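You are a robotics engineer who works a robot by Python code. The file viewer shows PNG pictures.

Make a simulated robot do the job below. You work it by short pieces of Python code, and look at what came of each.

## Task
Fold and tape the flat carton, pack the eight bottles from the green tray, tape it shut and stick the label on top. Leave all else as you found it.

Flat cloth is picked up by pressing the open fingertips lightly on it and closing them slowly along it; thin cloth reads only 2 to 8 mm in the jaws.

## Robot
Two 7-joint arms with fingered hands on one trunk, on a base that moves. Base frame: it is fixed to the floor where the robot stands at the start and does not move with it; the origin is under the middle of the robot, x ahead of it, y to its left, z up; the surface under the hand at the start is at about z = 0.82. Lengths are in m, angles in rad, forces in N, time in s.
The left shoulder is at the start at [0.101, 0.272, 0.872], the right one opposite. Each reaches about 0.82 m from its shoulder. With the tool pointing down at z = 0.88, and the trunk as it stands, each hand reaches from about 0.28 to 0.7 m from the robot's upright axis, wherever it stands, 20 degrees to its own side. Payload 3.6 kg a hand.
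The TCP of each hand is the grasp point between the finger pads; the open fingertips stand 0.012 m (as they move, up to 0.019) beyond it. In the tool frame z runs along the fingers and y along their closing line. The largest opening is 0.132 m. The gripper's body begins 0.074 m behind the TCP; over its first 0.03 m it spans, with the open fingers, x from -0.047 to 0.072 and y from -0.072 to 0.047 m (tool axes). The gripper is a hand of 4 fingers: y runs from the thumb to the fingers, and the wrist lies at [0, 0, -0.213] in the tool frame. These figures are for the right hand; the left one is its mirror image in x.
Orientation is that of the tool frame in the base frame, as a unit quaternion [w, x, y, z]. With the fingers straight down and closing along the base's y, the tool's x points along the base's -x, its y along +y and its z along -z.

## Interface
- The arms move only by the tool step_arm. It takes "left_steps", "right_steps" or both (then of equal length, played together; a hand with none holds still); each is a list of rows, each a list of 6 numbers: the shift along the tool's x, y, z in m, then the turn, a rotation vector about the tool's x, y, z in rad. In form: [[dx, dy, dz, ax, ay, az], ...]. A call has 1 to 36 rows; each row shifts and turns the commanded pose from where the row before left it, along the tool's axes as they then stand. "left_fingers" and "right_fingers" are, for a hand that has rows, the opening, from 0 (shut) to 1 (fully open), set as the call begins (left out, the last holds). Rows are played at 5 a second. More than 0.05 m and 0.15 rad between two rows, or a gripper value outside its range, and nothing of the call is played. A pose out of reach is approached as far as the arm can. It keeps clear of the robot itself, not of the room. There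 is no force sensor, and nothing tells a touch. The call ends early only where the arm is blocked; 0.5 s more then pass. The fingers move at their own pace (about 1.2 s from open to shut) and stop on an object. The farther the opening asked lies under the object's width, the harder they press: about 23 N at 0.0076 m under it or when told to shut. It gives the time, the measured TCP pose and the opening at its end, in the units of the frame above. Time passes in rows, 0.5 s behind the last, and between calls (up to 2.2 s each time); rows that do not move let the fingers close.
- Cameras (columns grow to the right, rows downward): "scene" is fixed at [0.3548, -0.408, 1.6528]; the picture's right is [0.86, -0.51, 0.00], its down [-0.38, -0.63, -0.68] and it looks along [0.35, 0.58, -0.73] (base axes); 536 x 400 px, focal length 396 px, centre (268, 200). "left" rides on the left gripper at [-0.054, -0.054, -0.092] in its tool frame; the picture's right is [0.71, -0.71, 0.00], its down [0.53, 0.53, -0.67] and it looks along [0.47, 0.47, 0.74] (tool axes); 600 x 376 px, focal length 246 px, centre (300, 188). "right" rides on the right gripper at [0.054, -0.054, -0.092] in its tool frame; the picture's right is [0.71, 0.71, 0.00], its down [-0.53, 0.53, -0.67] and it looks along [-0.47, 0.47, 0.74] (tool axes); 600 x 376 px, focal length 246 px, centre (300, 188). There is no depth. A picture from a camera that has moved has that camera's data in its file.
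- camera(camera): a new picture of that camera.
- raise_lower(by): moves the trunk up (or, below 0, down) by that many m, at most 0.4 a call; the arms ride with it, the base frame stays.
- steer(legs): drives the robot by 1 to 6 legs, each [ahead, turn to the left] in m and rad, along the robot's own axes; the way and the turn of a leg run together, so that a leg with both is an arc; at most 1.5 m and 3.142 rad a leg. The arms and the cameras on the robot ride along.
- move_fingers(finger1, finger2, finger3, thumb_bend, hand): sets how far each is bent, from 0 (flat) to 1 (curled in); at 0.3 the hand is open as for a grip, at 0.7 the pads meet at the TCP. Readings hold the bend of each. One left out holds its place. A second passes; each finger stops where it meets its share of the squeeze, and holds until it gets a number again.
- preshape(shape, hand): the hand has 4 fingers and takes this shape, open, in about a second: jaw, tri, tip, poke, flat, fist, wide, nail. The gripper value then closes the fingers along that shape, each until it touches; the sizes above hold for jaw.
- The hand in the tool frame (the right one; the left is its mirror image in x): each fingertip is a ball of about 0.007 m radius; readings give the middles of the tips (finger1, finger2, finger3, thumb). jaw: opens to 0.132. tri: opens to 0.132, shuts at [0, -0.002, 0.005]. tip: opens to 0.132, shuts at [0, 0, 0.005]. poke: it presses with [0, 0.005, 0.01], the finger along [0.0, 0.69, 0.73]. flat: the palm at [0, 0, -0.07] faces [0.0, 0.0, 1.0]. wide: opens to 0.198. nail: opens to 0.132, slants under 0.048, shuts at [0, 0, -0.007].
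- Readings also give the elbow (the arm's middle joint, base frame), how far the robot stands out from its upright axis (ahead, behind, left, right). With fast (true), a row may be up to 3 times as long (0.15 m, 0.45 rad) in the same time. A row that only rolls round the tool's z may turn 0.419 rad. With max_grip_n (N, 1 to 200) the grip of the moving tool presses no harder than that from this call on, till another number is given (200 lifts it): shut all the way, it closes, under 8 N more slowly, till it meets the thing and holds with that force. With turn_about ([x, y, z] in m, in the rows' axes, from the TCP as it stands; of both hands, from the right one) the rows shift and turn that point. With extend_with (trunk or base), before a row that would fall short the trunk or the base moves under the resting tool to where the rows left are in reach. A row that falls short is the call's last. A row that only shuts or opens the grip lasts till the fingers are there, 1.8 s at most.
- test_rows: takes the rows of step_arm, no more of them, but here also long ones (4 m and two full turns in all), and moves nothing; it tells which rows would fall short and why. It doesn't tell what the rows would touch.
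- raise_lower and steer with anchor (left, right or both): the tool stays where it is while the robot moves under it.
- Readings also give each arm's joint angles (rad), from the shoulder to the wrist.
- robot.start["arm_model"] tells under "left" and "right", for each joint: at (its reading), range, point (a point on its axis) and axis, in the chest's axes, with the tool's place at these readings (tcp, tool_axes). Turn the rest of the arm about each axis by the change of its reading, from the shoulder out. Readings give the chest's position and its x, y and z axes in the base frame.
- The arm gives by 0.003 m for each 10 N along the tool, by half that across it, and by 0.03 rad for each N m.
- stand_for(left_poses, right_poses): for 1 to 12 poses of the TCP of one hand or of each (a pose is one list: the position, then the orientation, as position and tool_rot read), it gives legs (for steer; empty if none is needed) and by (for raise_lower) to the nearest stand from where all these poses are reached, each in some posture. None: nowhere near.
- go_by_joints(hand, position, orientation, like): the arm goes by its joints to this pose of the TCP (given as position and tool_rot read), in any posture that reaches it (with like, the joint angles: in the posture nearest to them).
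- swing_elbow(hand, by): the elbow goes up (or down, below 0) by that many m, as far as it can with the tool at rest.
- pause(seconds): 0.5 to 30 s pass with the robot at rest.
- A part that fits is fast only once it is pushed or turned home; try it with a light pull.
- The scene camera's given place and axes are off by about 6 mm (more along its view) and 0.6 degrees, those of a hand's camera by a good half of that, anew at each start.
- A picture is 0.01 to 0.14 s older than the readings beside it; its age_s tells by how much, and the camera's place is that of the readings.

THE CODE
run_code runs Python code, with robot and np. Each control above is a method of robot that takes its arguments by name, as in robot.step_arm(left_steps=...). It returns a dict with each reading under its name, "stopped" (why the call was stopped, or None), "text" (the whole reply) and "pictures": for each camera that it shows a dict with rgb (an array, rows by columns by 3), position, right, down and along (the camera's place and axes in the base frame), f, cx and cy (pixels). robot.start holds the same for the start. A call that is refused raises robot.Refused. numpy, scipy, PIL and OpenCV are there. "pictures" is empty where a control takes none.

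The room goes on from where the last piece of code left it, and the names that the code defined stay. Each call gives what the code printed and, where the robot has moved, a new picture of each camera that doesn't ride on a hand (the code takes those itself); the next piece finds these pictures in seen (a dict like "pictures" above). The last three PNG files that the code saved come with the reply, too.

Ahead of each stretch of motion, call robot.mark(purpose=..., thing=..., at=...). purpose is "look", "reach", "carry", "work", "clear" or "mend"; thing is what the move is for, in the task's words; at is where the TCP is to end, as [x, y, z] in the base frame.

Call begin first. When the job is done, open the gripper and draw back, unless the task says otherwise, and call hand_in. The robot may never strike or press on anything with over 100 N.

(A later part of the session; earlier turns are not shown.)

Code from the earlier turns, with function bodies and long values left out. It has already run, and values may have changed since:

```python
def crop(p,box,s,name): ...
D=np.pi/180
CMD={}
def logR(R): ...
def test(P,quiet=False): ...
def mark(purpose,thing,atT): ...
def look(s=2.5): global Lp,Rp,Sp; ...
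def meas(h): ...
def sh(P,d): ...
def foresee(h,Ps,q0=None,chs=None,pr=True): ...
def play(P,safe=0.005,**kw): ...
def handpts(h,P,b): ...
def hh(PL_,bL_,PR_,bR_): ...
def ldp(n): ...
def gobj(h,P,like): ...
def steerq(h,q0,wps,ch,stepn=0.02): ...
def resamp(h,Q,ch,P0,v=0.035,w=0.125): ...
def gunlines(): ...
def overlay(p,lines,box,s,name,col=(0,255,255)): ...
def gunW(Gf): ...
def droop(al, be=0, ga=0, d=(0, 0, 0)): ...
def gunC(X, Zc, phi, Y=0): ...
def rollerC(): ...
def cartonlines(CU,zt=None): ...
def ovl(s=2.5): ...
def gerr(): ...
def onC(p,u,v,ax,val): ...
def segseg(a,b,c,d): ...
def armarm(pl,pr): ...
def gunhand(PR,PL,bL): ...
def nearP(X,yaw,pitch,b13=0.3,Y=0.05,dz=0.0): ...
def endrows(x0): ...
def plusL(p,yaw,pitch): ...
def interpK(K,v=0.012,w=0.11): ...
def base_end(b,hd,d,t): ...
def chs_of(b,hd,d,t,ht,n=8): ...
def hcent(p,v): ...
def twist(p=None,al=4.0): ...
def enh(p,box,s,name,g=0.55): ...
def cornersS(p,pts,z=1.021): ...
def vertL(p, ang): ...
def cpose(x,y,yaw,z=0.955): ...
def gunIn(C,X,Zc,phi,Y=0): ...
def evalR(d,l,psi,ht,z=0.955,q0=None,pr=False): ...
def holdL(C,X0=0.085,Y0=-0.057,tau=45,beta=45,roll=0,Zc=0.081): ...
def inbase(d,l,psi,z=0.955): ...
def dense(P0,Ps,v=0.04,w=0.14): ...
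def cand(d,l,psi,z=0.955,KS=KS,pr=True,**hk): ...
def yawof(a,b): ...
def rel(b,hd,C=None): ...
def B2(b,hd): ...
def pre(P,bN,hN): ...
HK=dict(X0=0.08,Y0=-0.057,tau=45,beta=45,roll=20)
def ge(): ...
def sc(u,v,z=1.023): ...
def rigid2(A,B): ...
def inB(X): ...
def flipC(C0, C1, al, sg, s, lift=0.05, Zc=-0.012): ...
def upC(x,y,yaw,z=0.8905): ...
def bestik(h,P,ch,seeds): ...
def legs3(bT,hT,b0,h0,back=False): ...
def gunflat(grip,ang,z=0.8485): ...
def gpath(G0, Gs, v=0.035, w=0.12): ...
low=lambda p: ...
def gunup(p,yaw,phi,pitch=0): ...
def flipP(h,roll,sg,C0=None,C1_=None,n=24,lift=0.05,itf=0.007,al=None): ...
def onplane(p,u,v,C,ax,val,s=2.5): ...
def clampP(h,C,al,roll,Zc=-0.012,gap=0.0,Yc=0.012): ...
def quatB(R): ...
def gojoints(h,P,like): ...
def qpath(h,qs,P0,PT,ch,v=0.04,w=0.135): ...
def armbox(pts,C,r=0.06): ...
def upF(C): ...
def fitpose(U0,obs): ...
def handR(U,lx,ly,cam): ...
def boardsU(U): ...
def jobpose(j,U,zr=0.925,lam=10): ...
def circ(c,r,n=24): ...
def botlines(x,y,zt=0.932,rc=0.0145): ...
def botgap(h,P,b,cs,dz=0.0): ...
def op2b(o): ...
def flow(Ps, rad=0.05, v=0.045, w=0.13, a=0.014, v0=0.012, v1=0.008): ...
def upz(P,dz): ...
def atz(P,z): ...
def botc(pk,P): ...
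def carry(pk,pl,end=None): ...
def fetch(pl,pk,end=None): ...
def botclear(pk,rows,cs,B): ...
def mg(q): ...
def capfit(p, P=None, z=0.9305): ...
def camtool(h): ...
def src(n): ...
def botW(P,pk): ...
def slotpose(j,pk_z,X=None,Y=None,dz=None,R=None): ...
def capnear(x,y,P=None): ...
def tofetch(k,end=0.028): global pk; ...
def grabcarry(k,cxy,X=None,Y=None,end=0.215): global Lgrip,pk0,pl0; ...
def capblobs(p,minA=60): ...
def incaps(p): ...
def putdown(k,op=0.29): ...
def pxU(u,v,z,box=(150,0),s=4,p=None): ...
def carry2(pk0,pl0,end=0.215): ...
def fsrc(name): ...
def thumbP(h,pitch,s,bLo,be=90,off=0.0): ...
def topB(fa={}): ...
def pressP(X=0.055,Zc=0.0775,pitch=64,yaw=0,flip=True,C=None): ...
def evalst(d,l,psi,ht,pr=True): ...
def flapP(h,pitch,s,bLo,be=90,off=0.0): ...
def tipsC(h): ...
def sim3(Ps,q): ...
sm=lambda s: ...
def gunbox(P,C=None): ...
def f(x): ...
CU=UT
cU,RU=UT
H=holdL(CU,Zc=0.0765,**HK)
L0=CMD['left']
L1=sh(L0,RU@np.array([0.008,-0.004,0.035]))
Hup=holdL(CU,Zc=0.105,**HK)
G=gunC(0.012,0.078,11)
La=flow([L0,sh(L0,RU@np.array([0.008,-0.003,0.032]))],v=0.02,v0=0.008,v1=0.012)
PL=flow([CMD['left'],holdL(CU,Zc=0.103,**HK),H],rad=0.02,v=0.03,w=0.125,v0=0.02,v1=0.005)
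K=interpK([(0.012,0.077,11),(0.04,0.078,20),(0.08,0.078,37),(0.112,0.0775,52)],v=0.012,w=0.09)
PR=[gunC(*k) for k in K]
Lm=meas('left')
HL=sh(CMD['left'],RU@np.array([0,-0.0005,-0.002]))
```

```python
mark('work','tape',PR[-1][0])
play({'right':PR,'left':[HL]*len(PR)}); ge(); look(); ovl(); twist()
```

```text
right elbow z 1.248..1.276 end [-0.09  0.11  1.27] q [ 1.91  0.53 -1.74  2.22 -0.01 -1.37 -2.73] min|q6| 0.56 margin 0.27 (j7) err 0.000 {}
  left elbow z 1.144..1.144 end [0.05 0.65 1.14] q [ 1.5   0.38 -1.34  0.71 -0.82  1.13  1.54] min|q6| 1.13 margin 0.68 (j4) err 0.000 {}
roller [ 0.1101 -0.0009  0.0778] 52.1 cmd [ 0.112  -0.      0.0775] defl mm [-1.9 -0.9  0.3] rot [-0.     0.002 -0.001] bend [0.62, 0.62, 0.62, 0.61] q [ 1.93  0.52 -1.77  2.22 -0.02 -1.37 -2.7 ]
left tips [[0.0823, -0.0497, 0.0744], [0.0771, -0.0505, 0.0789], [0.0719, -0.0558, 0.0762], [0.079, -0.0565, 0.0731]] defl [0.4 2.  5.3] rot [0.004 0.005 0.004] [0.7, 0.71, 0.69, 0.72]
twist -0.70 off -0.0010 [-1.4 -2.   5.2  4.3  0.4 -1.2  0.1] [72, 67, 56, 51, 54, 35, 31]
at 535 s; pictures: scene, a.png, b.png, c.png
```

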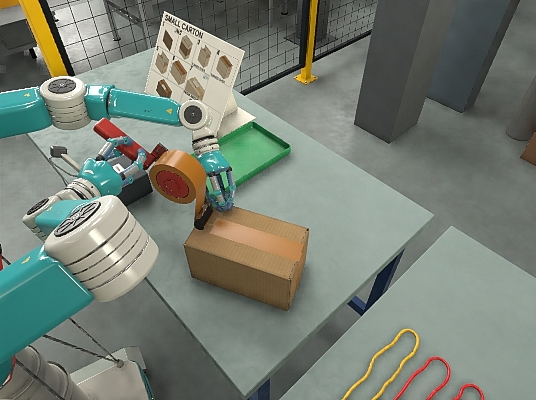

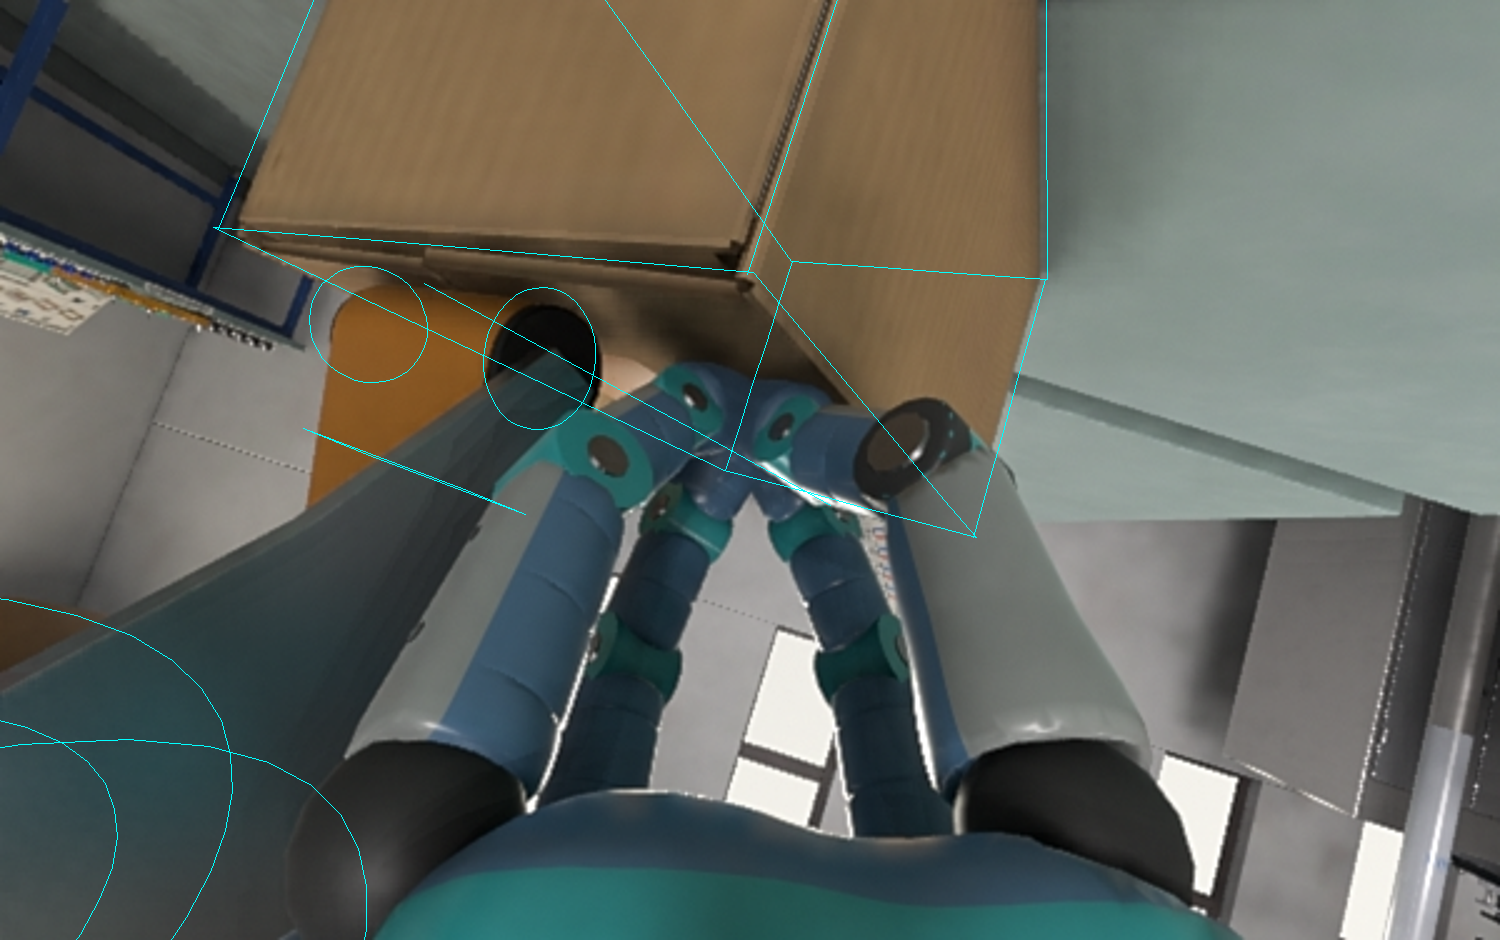

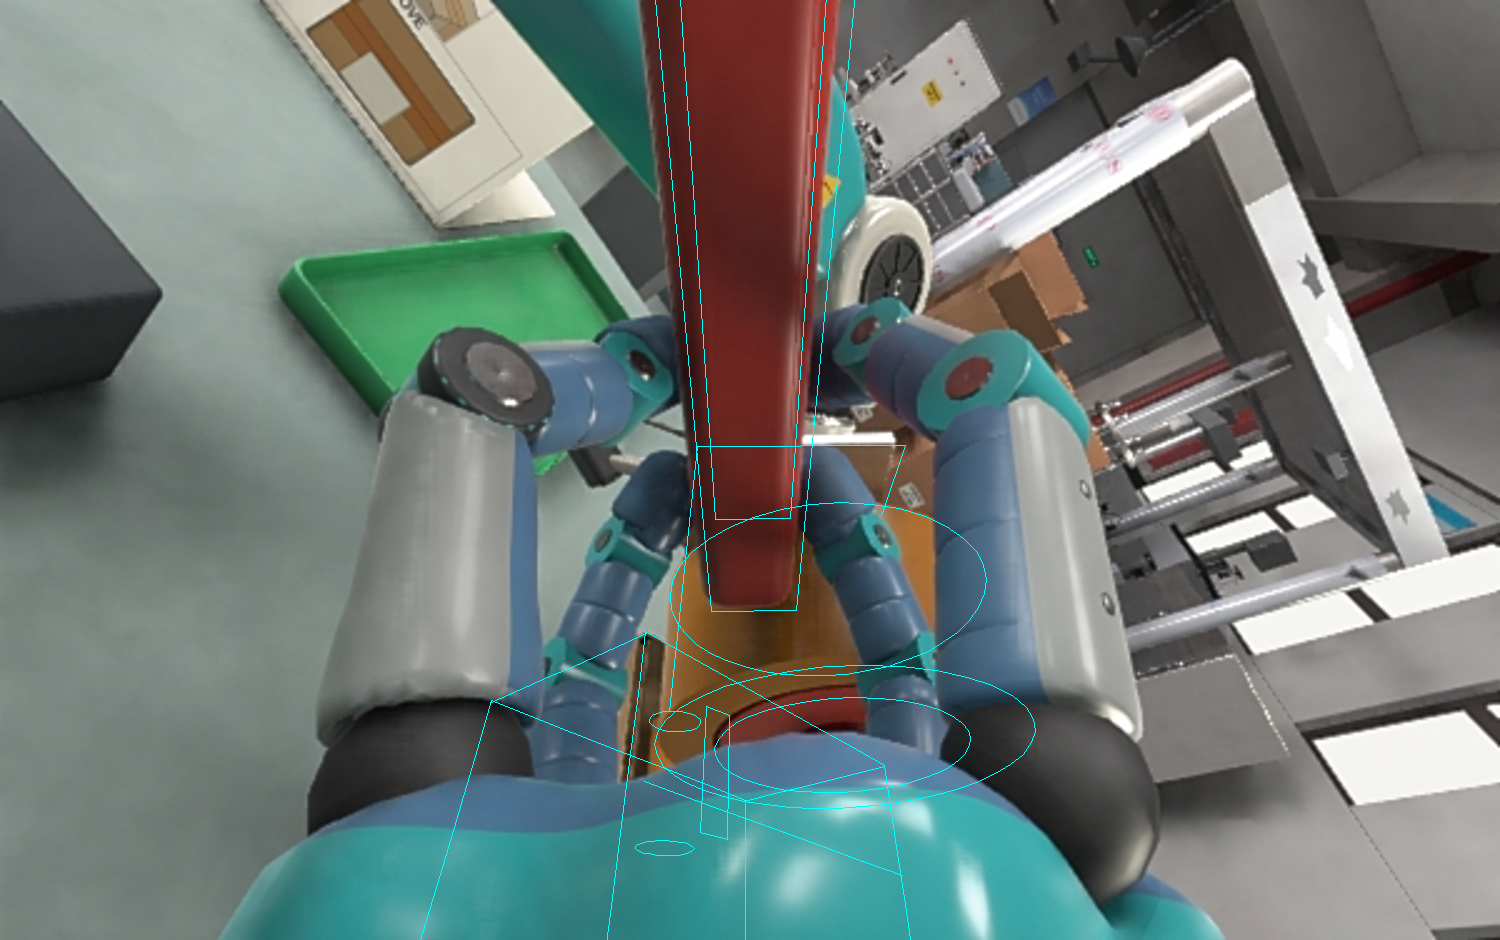

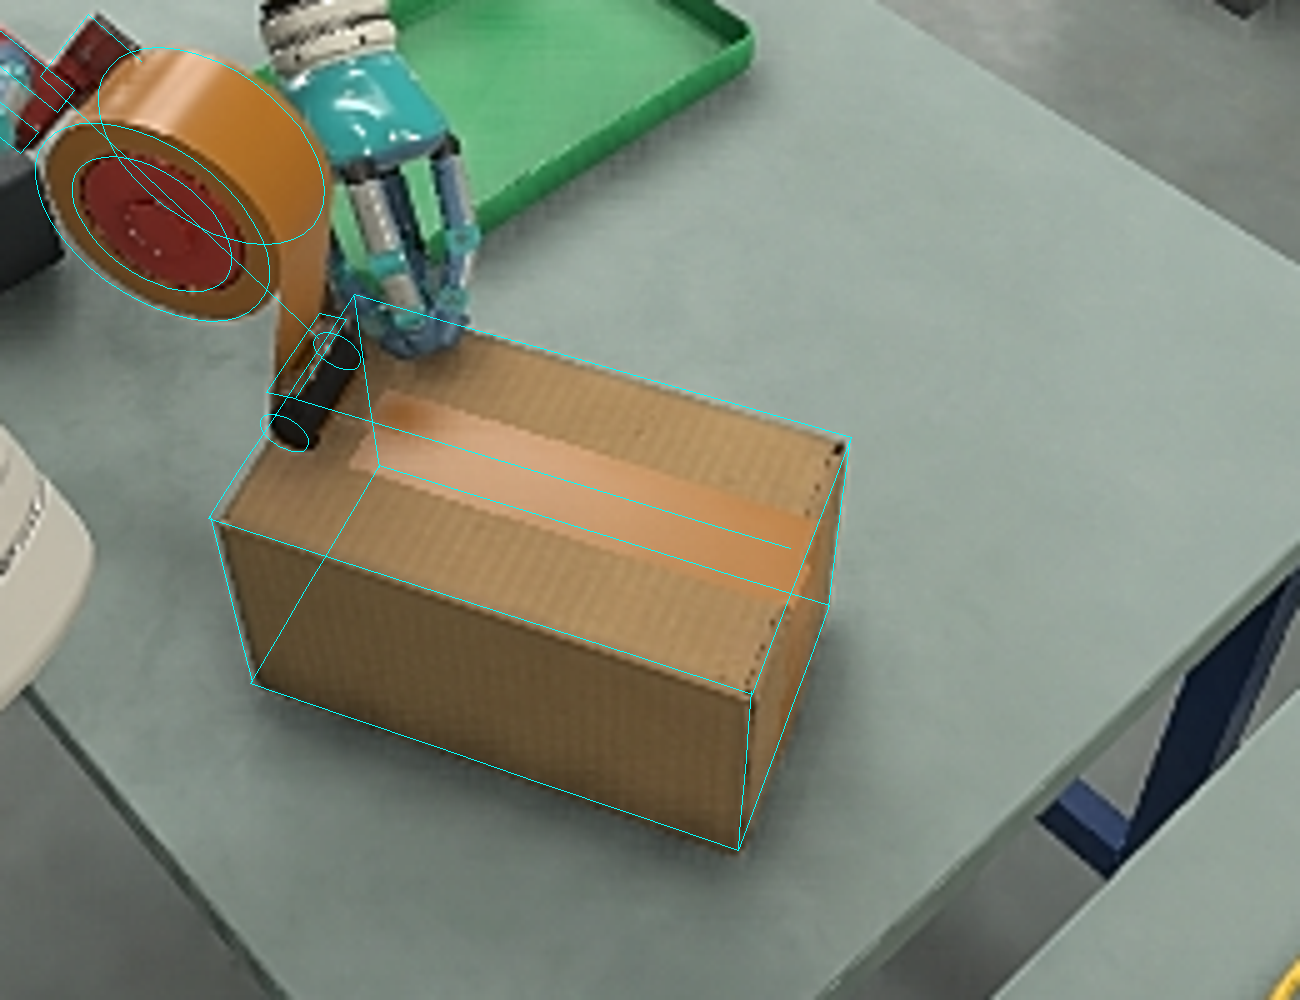

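```python
crop(Sp,(180,195,250,250),18,'a.png'); crop(Lp,(100,70,290,190),7,'b.png')
for uv in [(352,465),(392,390)]:
    print(np.round((onplane(Sp,140+uv[0]/5,140+uv[1]/5,cU[2]+0.067)-cU)@RU,4))
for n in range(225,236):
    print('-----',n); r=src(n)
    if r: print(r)
```

```text
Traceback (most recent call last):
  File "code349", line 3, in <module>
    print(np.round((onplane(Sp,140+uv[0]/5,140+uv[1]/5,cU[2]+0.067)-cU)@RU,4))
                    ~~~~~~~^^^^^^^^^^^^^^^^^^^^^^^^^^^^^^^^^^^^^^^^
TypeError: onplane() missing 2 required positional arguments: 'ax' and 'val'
at 535 s; pictures: a.png, b.png
```

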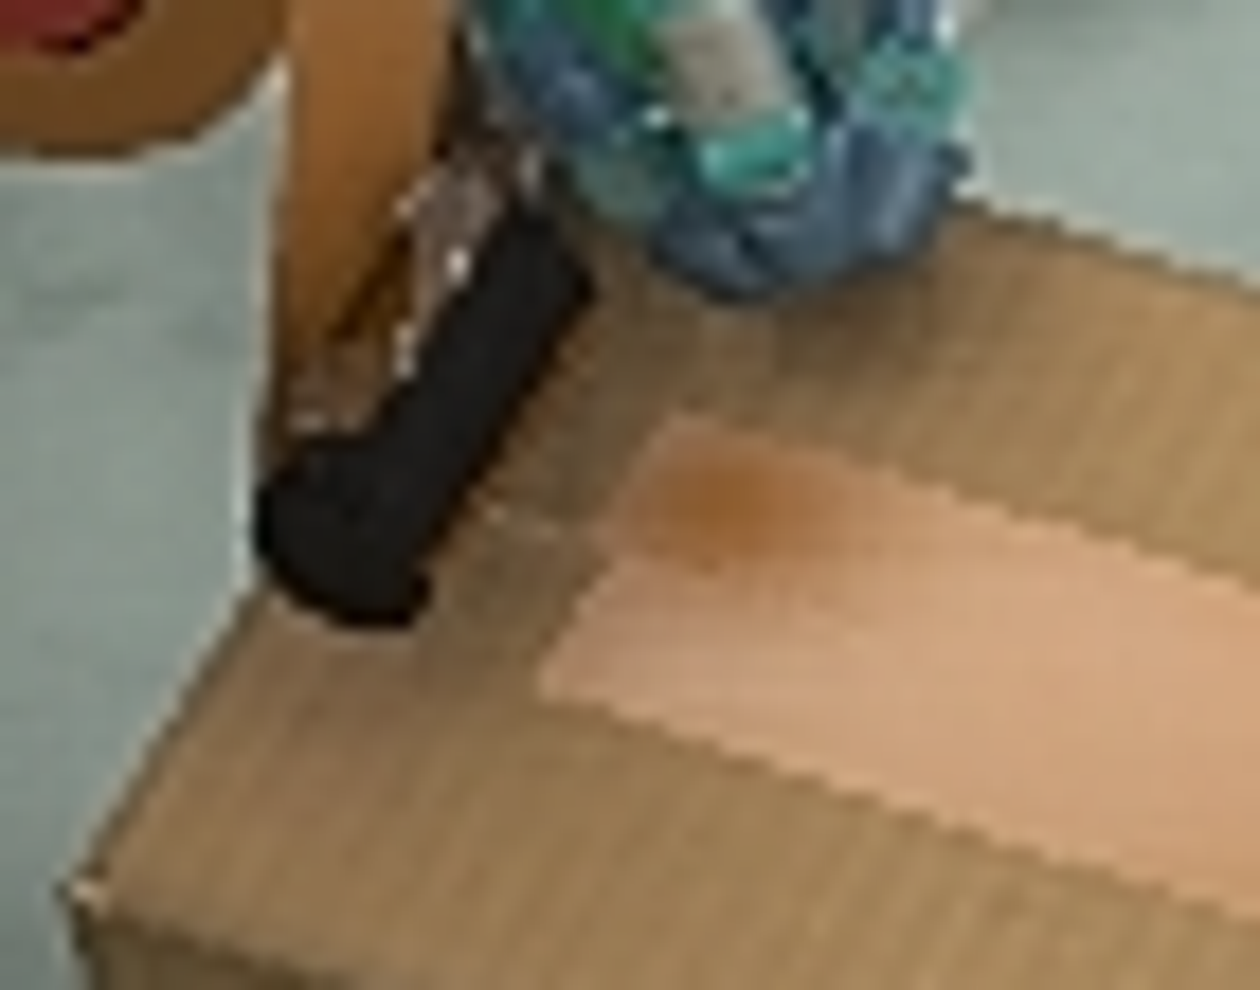

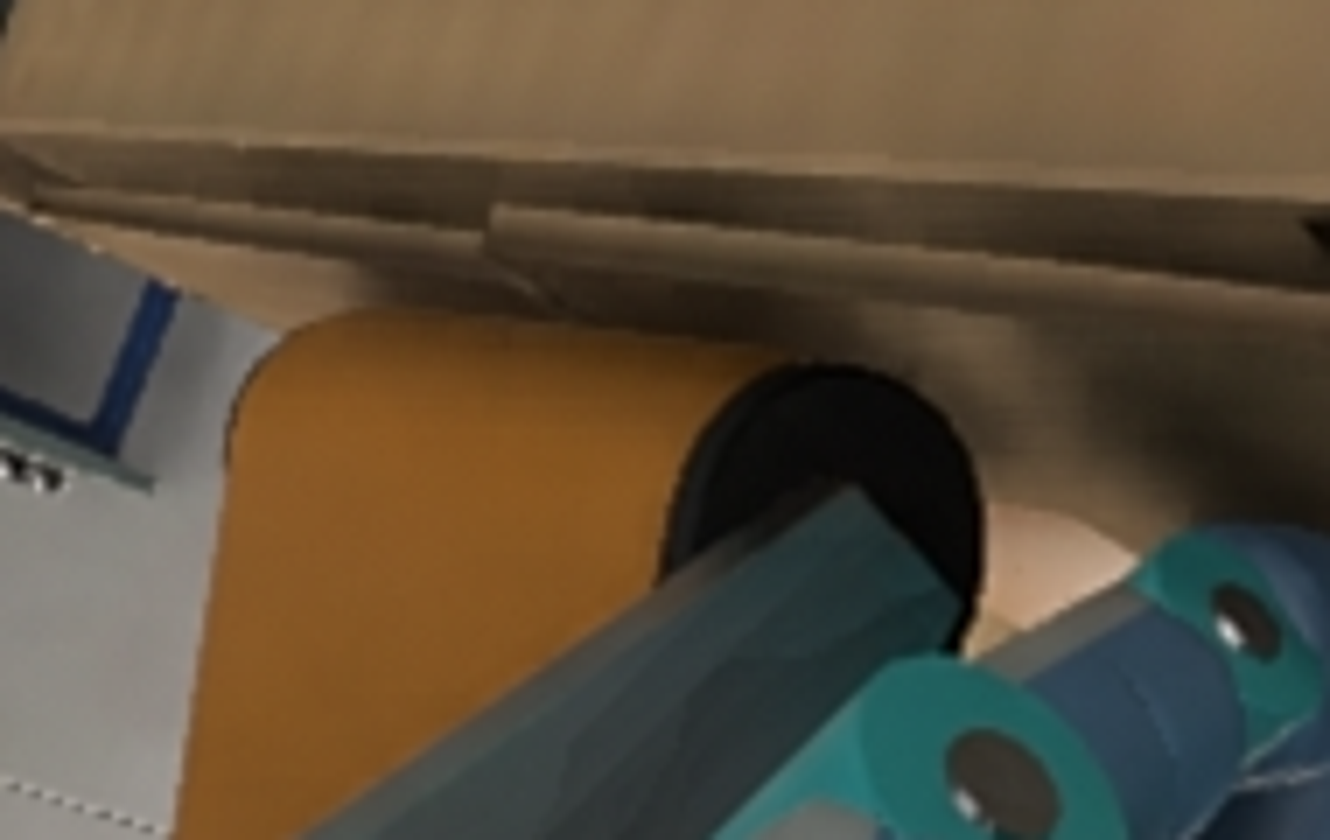

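```python
K0=[(0.104,0.0785,50),(0.090,0.079,47),(0.078,0.0785,45),(0.075,0.076,44),(0.076,0.0735,44)]
K1=[(0.080,0.073,44.5),(0.088,0.073,46),(0.097,0.073,48),(0.106,0.0725,50),(0.113,0.0725,52)]
Lm=meas('left'); print([gunhand(gunC(*k),Lm,0.7) for k in K0+K1])
mark('mend','tape',gunC(*K1[-1])[0])
play({'right':[gunC(*k) for k in K0+K1]}); ge(); look(); ovl(); crop(Sp,(180,195,250,250),18,'b.png')
```

```text
[(0.01, 'roller', 'f1.m'), (0.01, 'roller', 'f1.d'), (0.008, 'roller', 'f2.tip'), (0.008, 'roller', 'f2.tip'), (0.009, 'roller', 'f2.tip'), (0.009, 'roller', 'f2.tip'), (0.01, 'roller', 'f1.tip'), (0.011, 'roller', 'f1.d'), (0.011, 'roller', 'f1.m'), (0.012, 'roller', 'f1.m')]
  right elbow z 1.280..1.287 end [-0.09  0.11  1.28] q [ 1.92  0.5  -1.78  2.22 -0.03 -1.39 -2.69] min|q6| 1.18 margin 0.28 (j4) err 0.000 {}
roller [ 0.1094 -0.0001  0.0758] 53.3 cmd [0.113  0.     0.0725] defl mm [-3.6 -0.1  3.3] rot [-0.003  0.023 -0.002] bend [0.63, 0.62, 0.62, 0.61] q [ 1.93  0.5  -1.78  2.22 -0.02 -1.4  -2.7 ]
left tips [[0.0822, -0.0496, 0.0744], [0.077, -0.0505, 0.0789], [0.0719, -0.0558, 0.0762], [0.0793, -0.0564, 0.0734]] defl [0.4 2.  5.3] rot [0.004 0.005 0.004] [0.7, 0.71, 0.69, 0.72]
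at 538 s; pictures: scene, a.png, c.png, b.png
```

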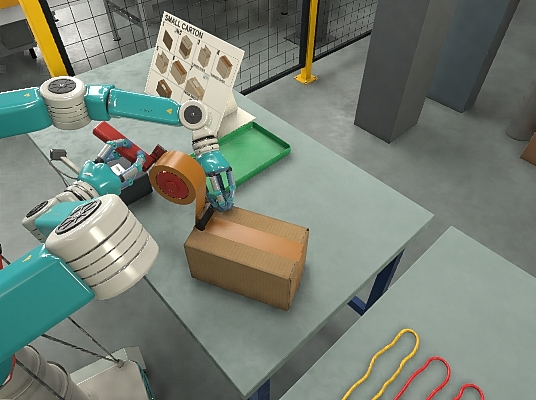

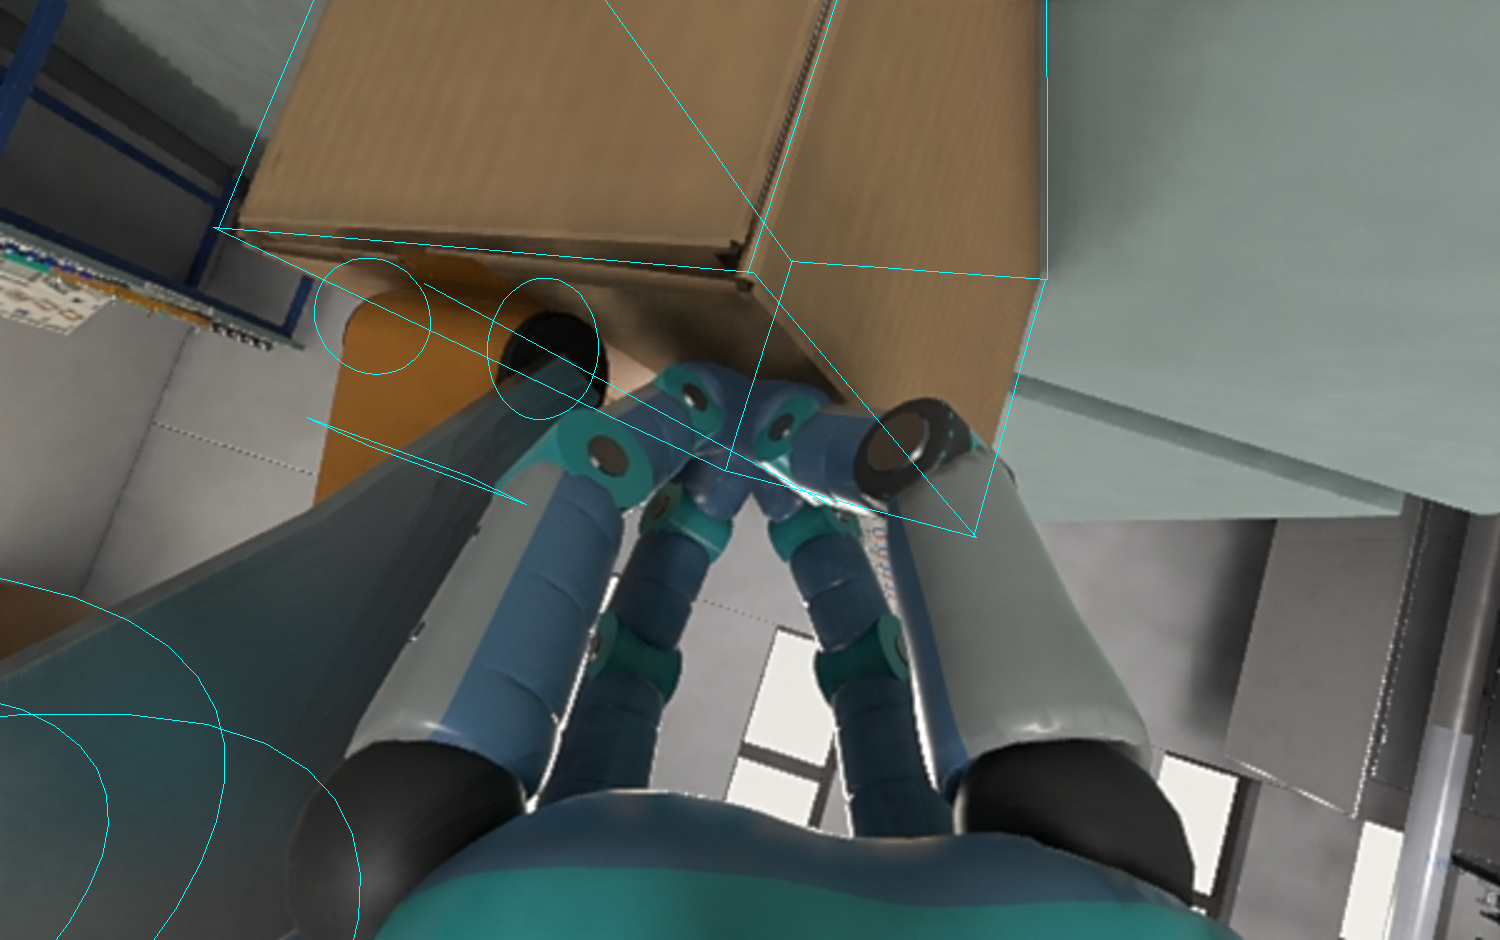

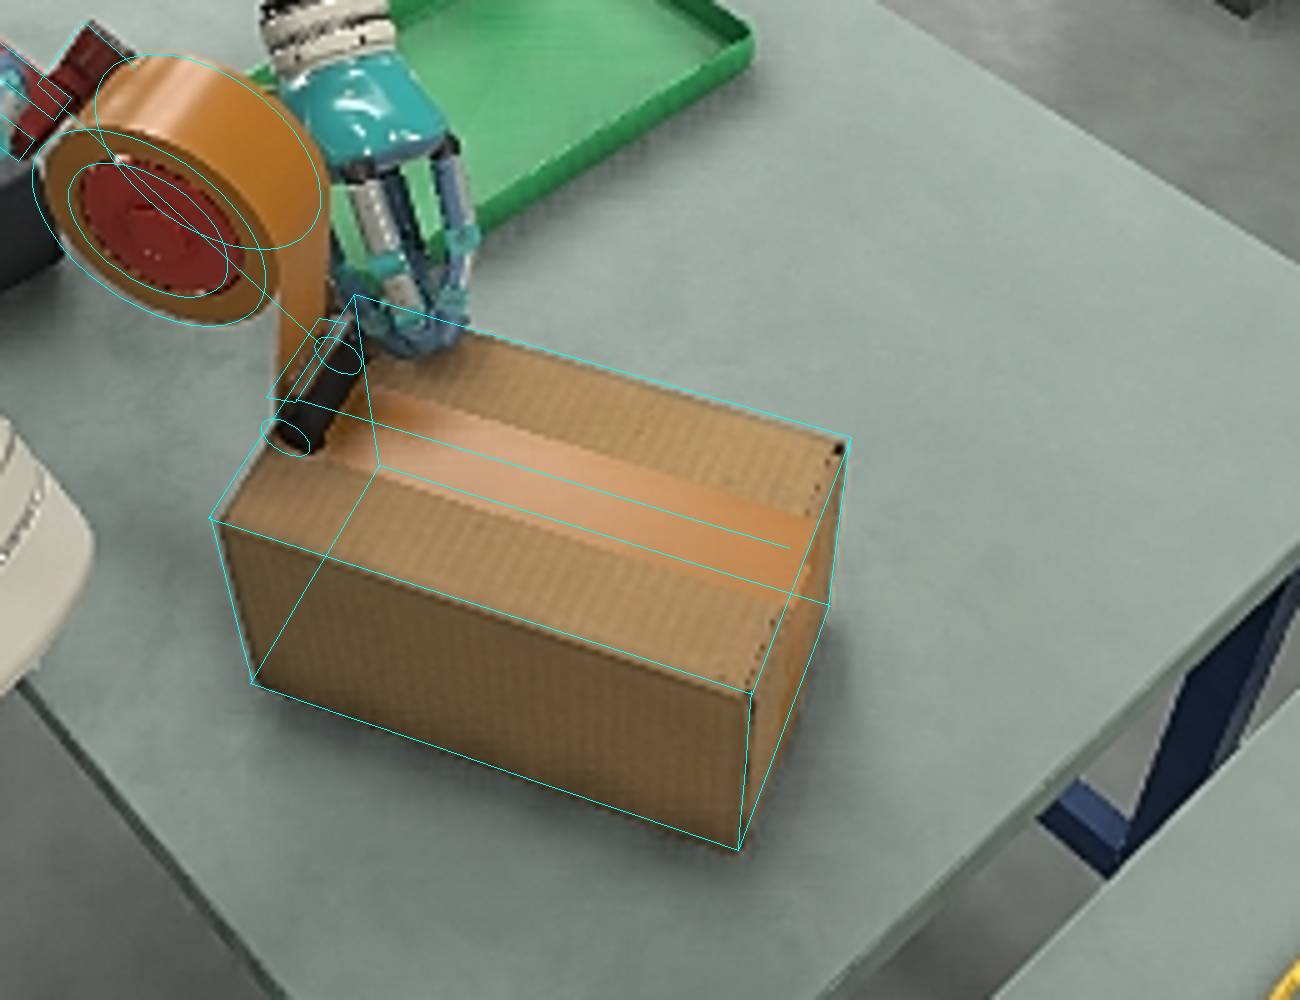

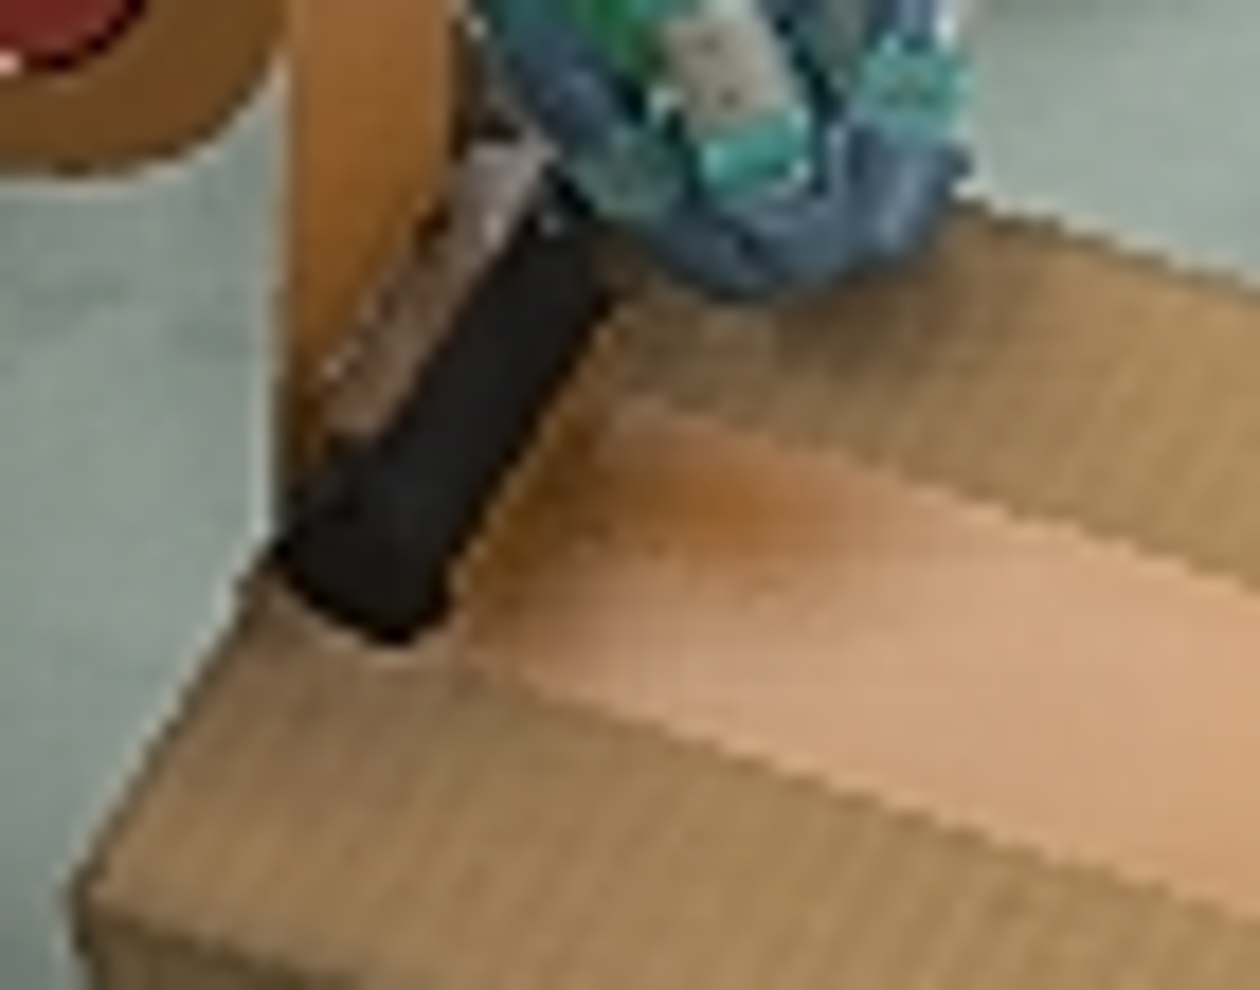

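```python
K=[(0.120,0.0735,53),(0.127,0.0745,54),(0.133,0.075,55),(0.1375,0.074,56),(0.138,0.070,56),(0.1355,0.065,56),(0.132,0.060,56),(0.129,0.055,56),(0.127,0.050,56)]
PR=[gunC(*k) for k in K]; print([gunhand(p,Lm,0.7) for p in PR[::2]])
K2=[(0.125,0.024,56),(0.128,0.019,39),(0.142,0.01,38),(0.16,-0.008,36)]
test({'right':PR+[gunC(*k) for k in K2]})
mark('work','tape',gunC(0.135,0.024,56)[0])
play({'right':PR}); ge(); look(); ovl(); twist()
```

```text
[(0.014, 'roller', 'f1.m'), (0.019, 'roller', 'f1.m'), (0.022, 'blade', 'f1.p'), (0.022, 'blade', 'f1.m'), (0.023, 'blade', 'f1.m')]
13 rows; every row is in reach
right fingertips at the last pose, as now bent (base frame): [[0.45, 0.277, 1.087], [0.459, 0.263, 1.064], [0.444, 0.281, 1.047], [0.437, 0.296, 1.07]]
  right elbow z 1.263..1.279 end [-0.08  0.15  1.26] q [ 1.91  0.37 -1.84  2.17 -0.05 -1.49 -2.7 ] min|q6| 1.41 margin 0.27 (j7) err 0.000 {}
roller [ 0.1338 -0.0002  0.0427] 54.1 cmd [0.127 0.    0.05 ] defl mm [ 6.8 -0.2 -7.3] rot [ 0.002 -0.033  0.004] bend [0.62, 0.63, 0.62, 0.61] q [ 1.94  0.36 -1.86  2.17 -0.04 -1.49 -2.63]
left tips [[0.0822, -0.0497, 0.0744], [0.077, -0.0506, 0.0789], [0.0719, -0.0558, 0.0762], [0.0792, -0.0564, 0.0734]] defl [0.3 2.  5.3] rot [0.005 0.007 0.002] [0.7, 0.71, 0.69, 0.72]
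twist 1.82 off -0.0014 [-0.6 -1.3  4.8  4.4 -0.5  0.3 -0.6] [72, 66, 56, 53, 54, 37, 32]
at 540 s; pictures: scene, a.png, b.png, c.png
```

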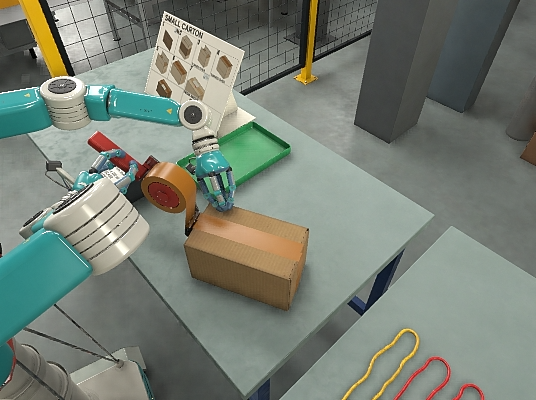

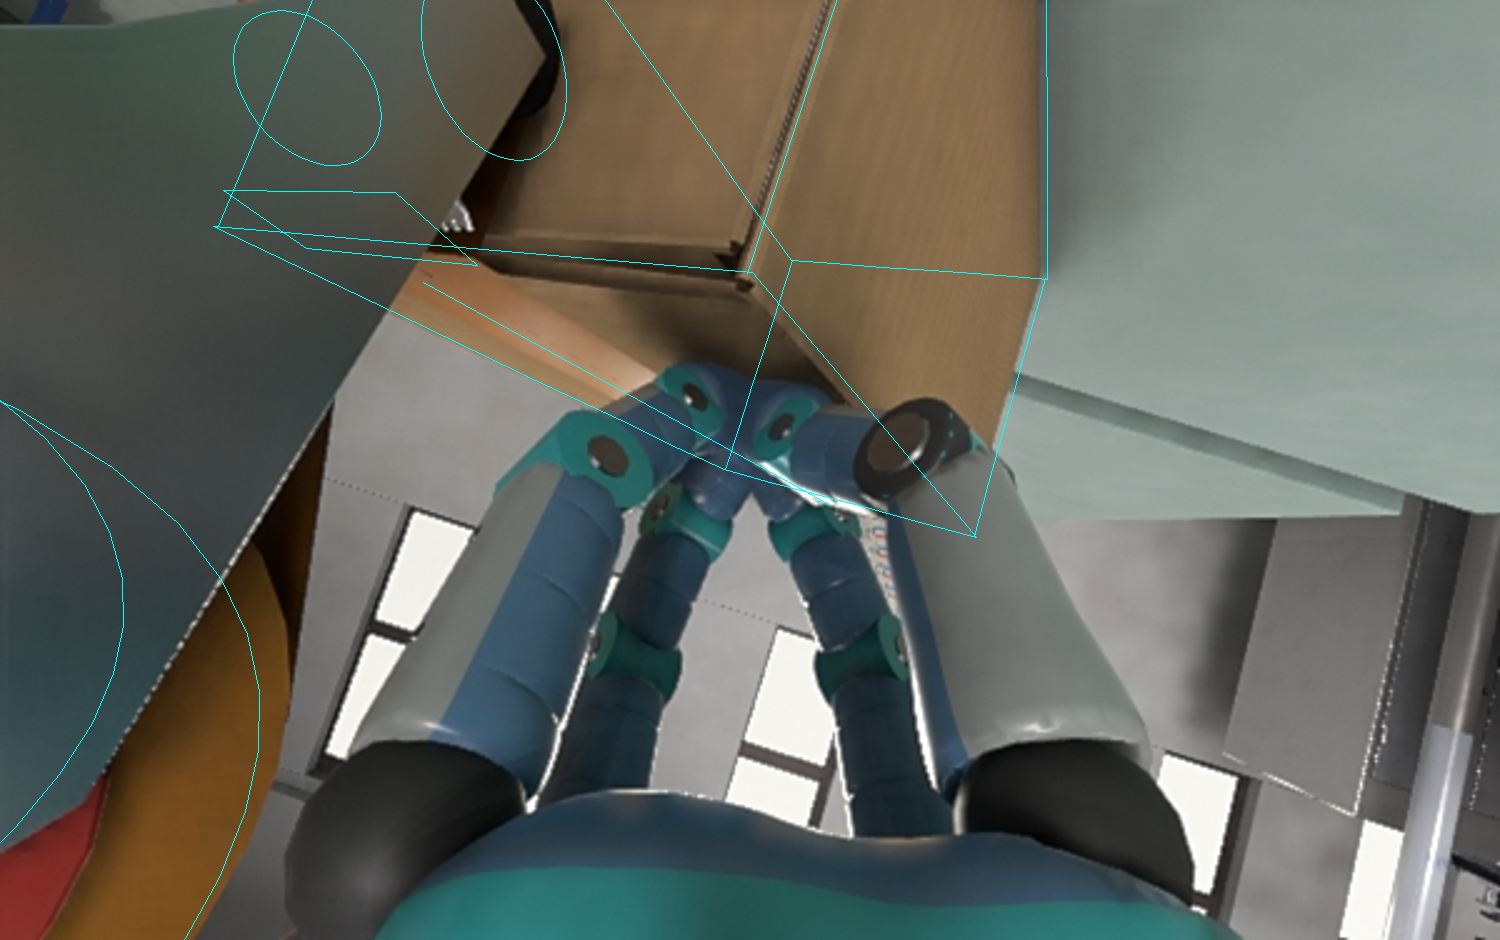

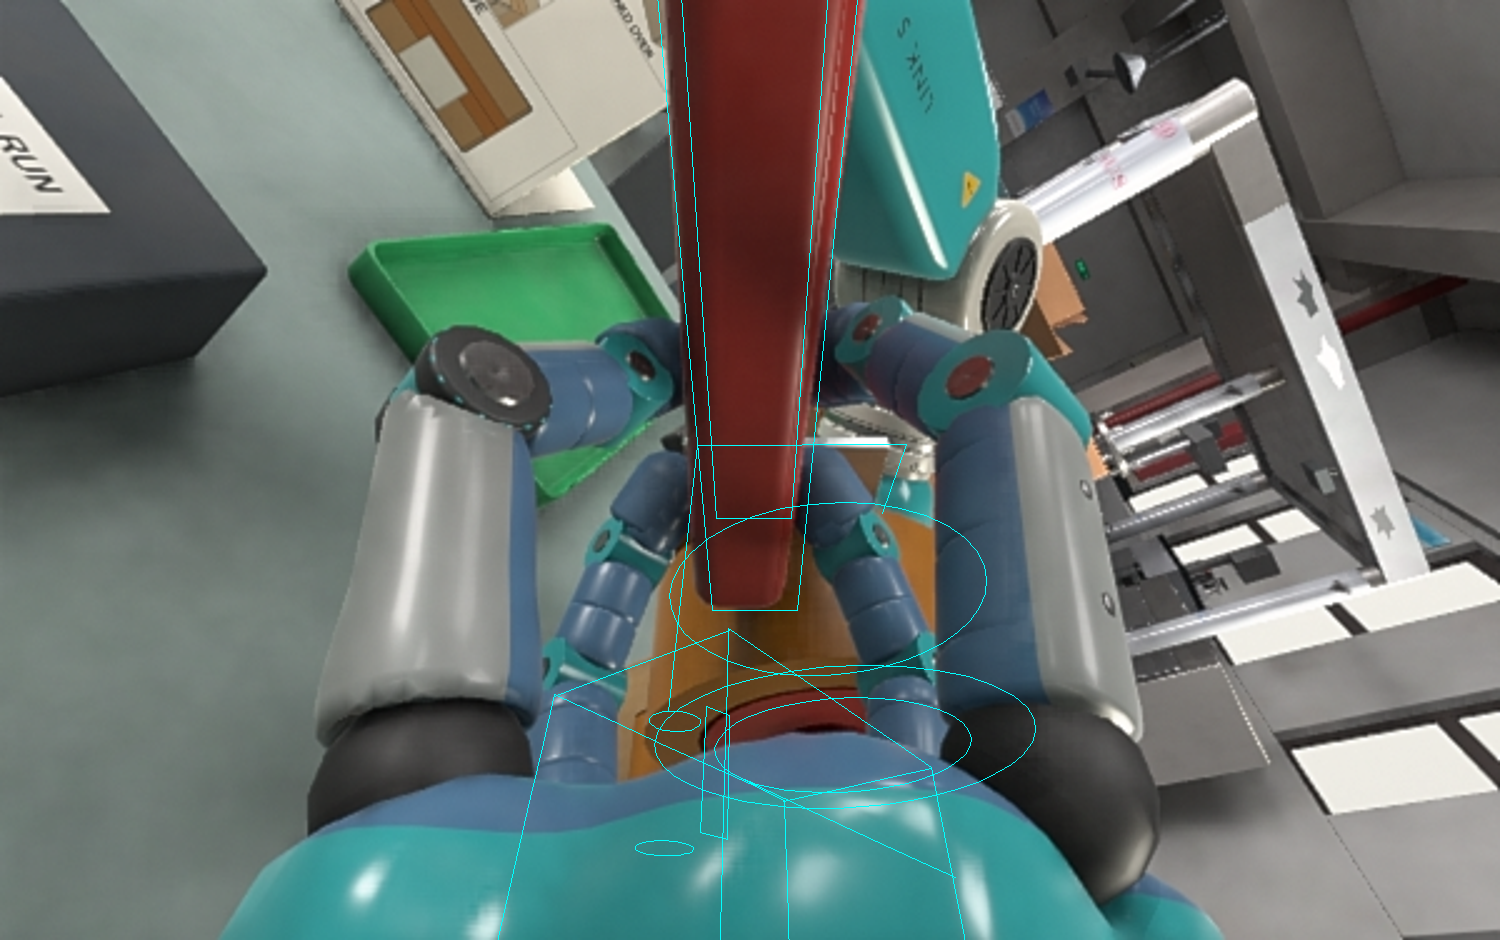

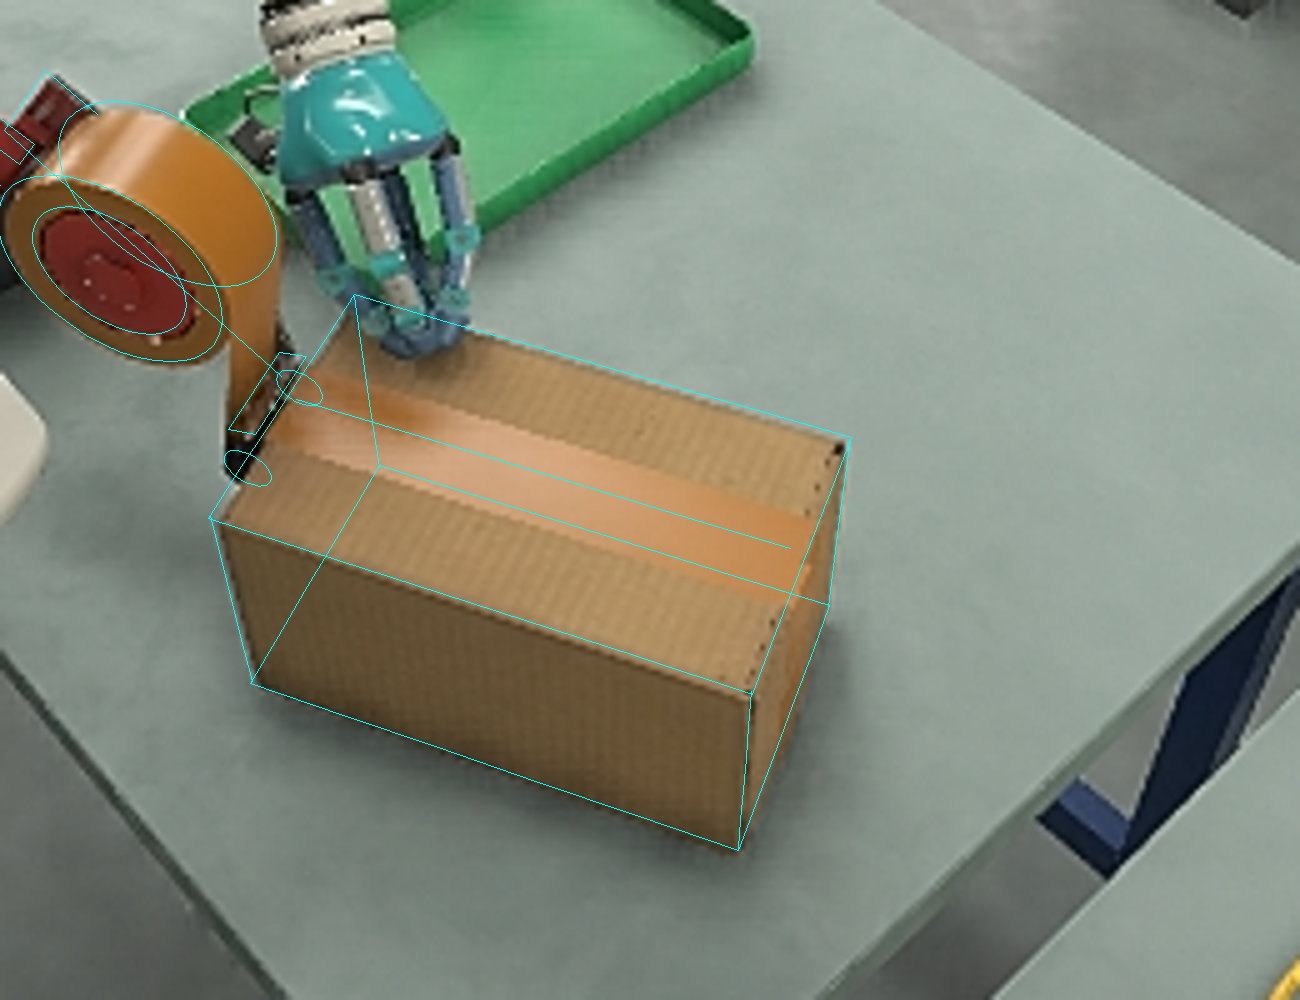

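```python
K=[(0.127,0.044,56),(0.127,0.037,56),(0.127,0.030,56),(0.127,0.024,56)]
play({'right':[gunC(*k) for k in K]}); ge()
K=[(0.1275,0.023,52),(0.128,0.022,48),(0.1285,0.021,44),(0.130,0.020,41),(0.132,0.019,39),(0.137,0.015,38),(0.145,0.010,38)]
PR=[gunC(*k) for k in K]; print([gunhand(p,Lm,0.7) for p in PR[::2]])
mark('work','tape',PR[-1][0])
play({'right':PR}); ge(); look(); ovl(); twist(); crop(Lp,(60,0,330,200),5,'a.png')
```

```text
right elbow z 1.255..1.270 end [-0.08  0.17  1.25] q [ 1.91  0.31 -1.91  2.14 -0.09 -1.52 -2.63] min|q6| 1.50 margin 0.35 (j4) err 0.000 {}
roller [ 0.1331 -0.0002  0.0164] 54.1 cmd [0.127 0.    0.024] defl mm [ 6.1 -0.2 -7.6] rot [ 0.001 -0.033  0.004] bend [0.62, 0.63, 0.62, 0.61] q [ 1.89  0.31 -1.91  2.14 -0.1  -1.52 -2.61]
left tips [[0.0822, -0.0497, 0.0744], [0.077, -0.0506, 0.0789], [0.0719, -0.0558, 0.0762], [0.0792, -0.0564, 0.0734]] defl [0.3 2.  5.3] rot [0.005 0.008 0.002] [0.7, 0.71, 0.69, 0.72]
[(0.02, 'roll', 'f1.p'), (0.017, 'roll', 'f2.p'), (0.013, 'roll', 'f2.p'), (0.018, 'roll', 'f1.p')]
  right elbow z 1.254..1.263 end [-0.09  0.11  1.25] q [ 1.84  0.5  -1.83  2.2  -0.12 -1.37 -2.44] min|q6| 1.35 margin 0.31 (j4) err 0.000 {}
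roller [0.1448 0.0006 0.0066] 37.8 cmd [0.145 0.    0.01 ] defl mm [-0.2  0.6 -3.4] rot [ 0.    -0.004 -0.002] bend [0.62, 0.63, 0.62, 0.61] q [ 1.84  0.5  -1.83  2.2  -0.12 -1.38 -2.44]
left tips [[0.0821, -0.0498, 0.0744], [0.0769, -0.0506, 0.079], [0.0718, -0.0559, 0.0762], [0.0791, -0.0565, 0.0735]] defl [0.3 1.9 5.3] rot [0.005 0.006 0.002] [0.7, 0.71, 0.69, 0.72]
twist 0.50 off -0.0020 [-0.4  0.2  0.7  0.3 -3.1  0.6 -0.3] [64, 61, 56, 53, 58, 37, 31]
at 544 s; pictures: scene, b.png, c.png, a.png
```

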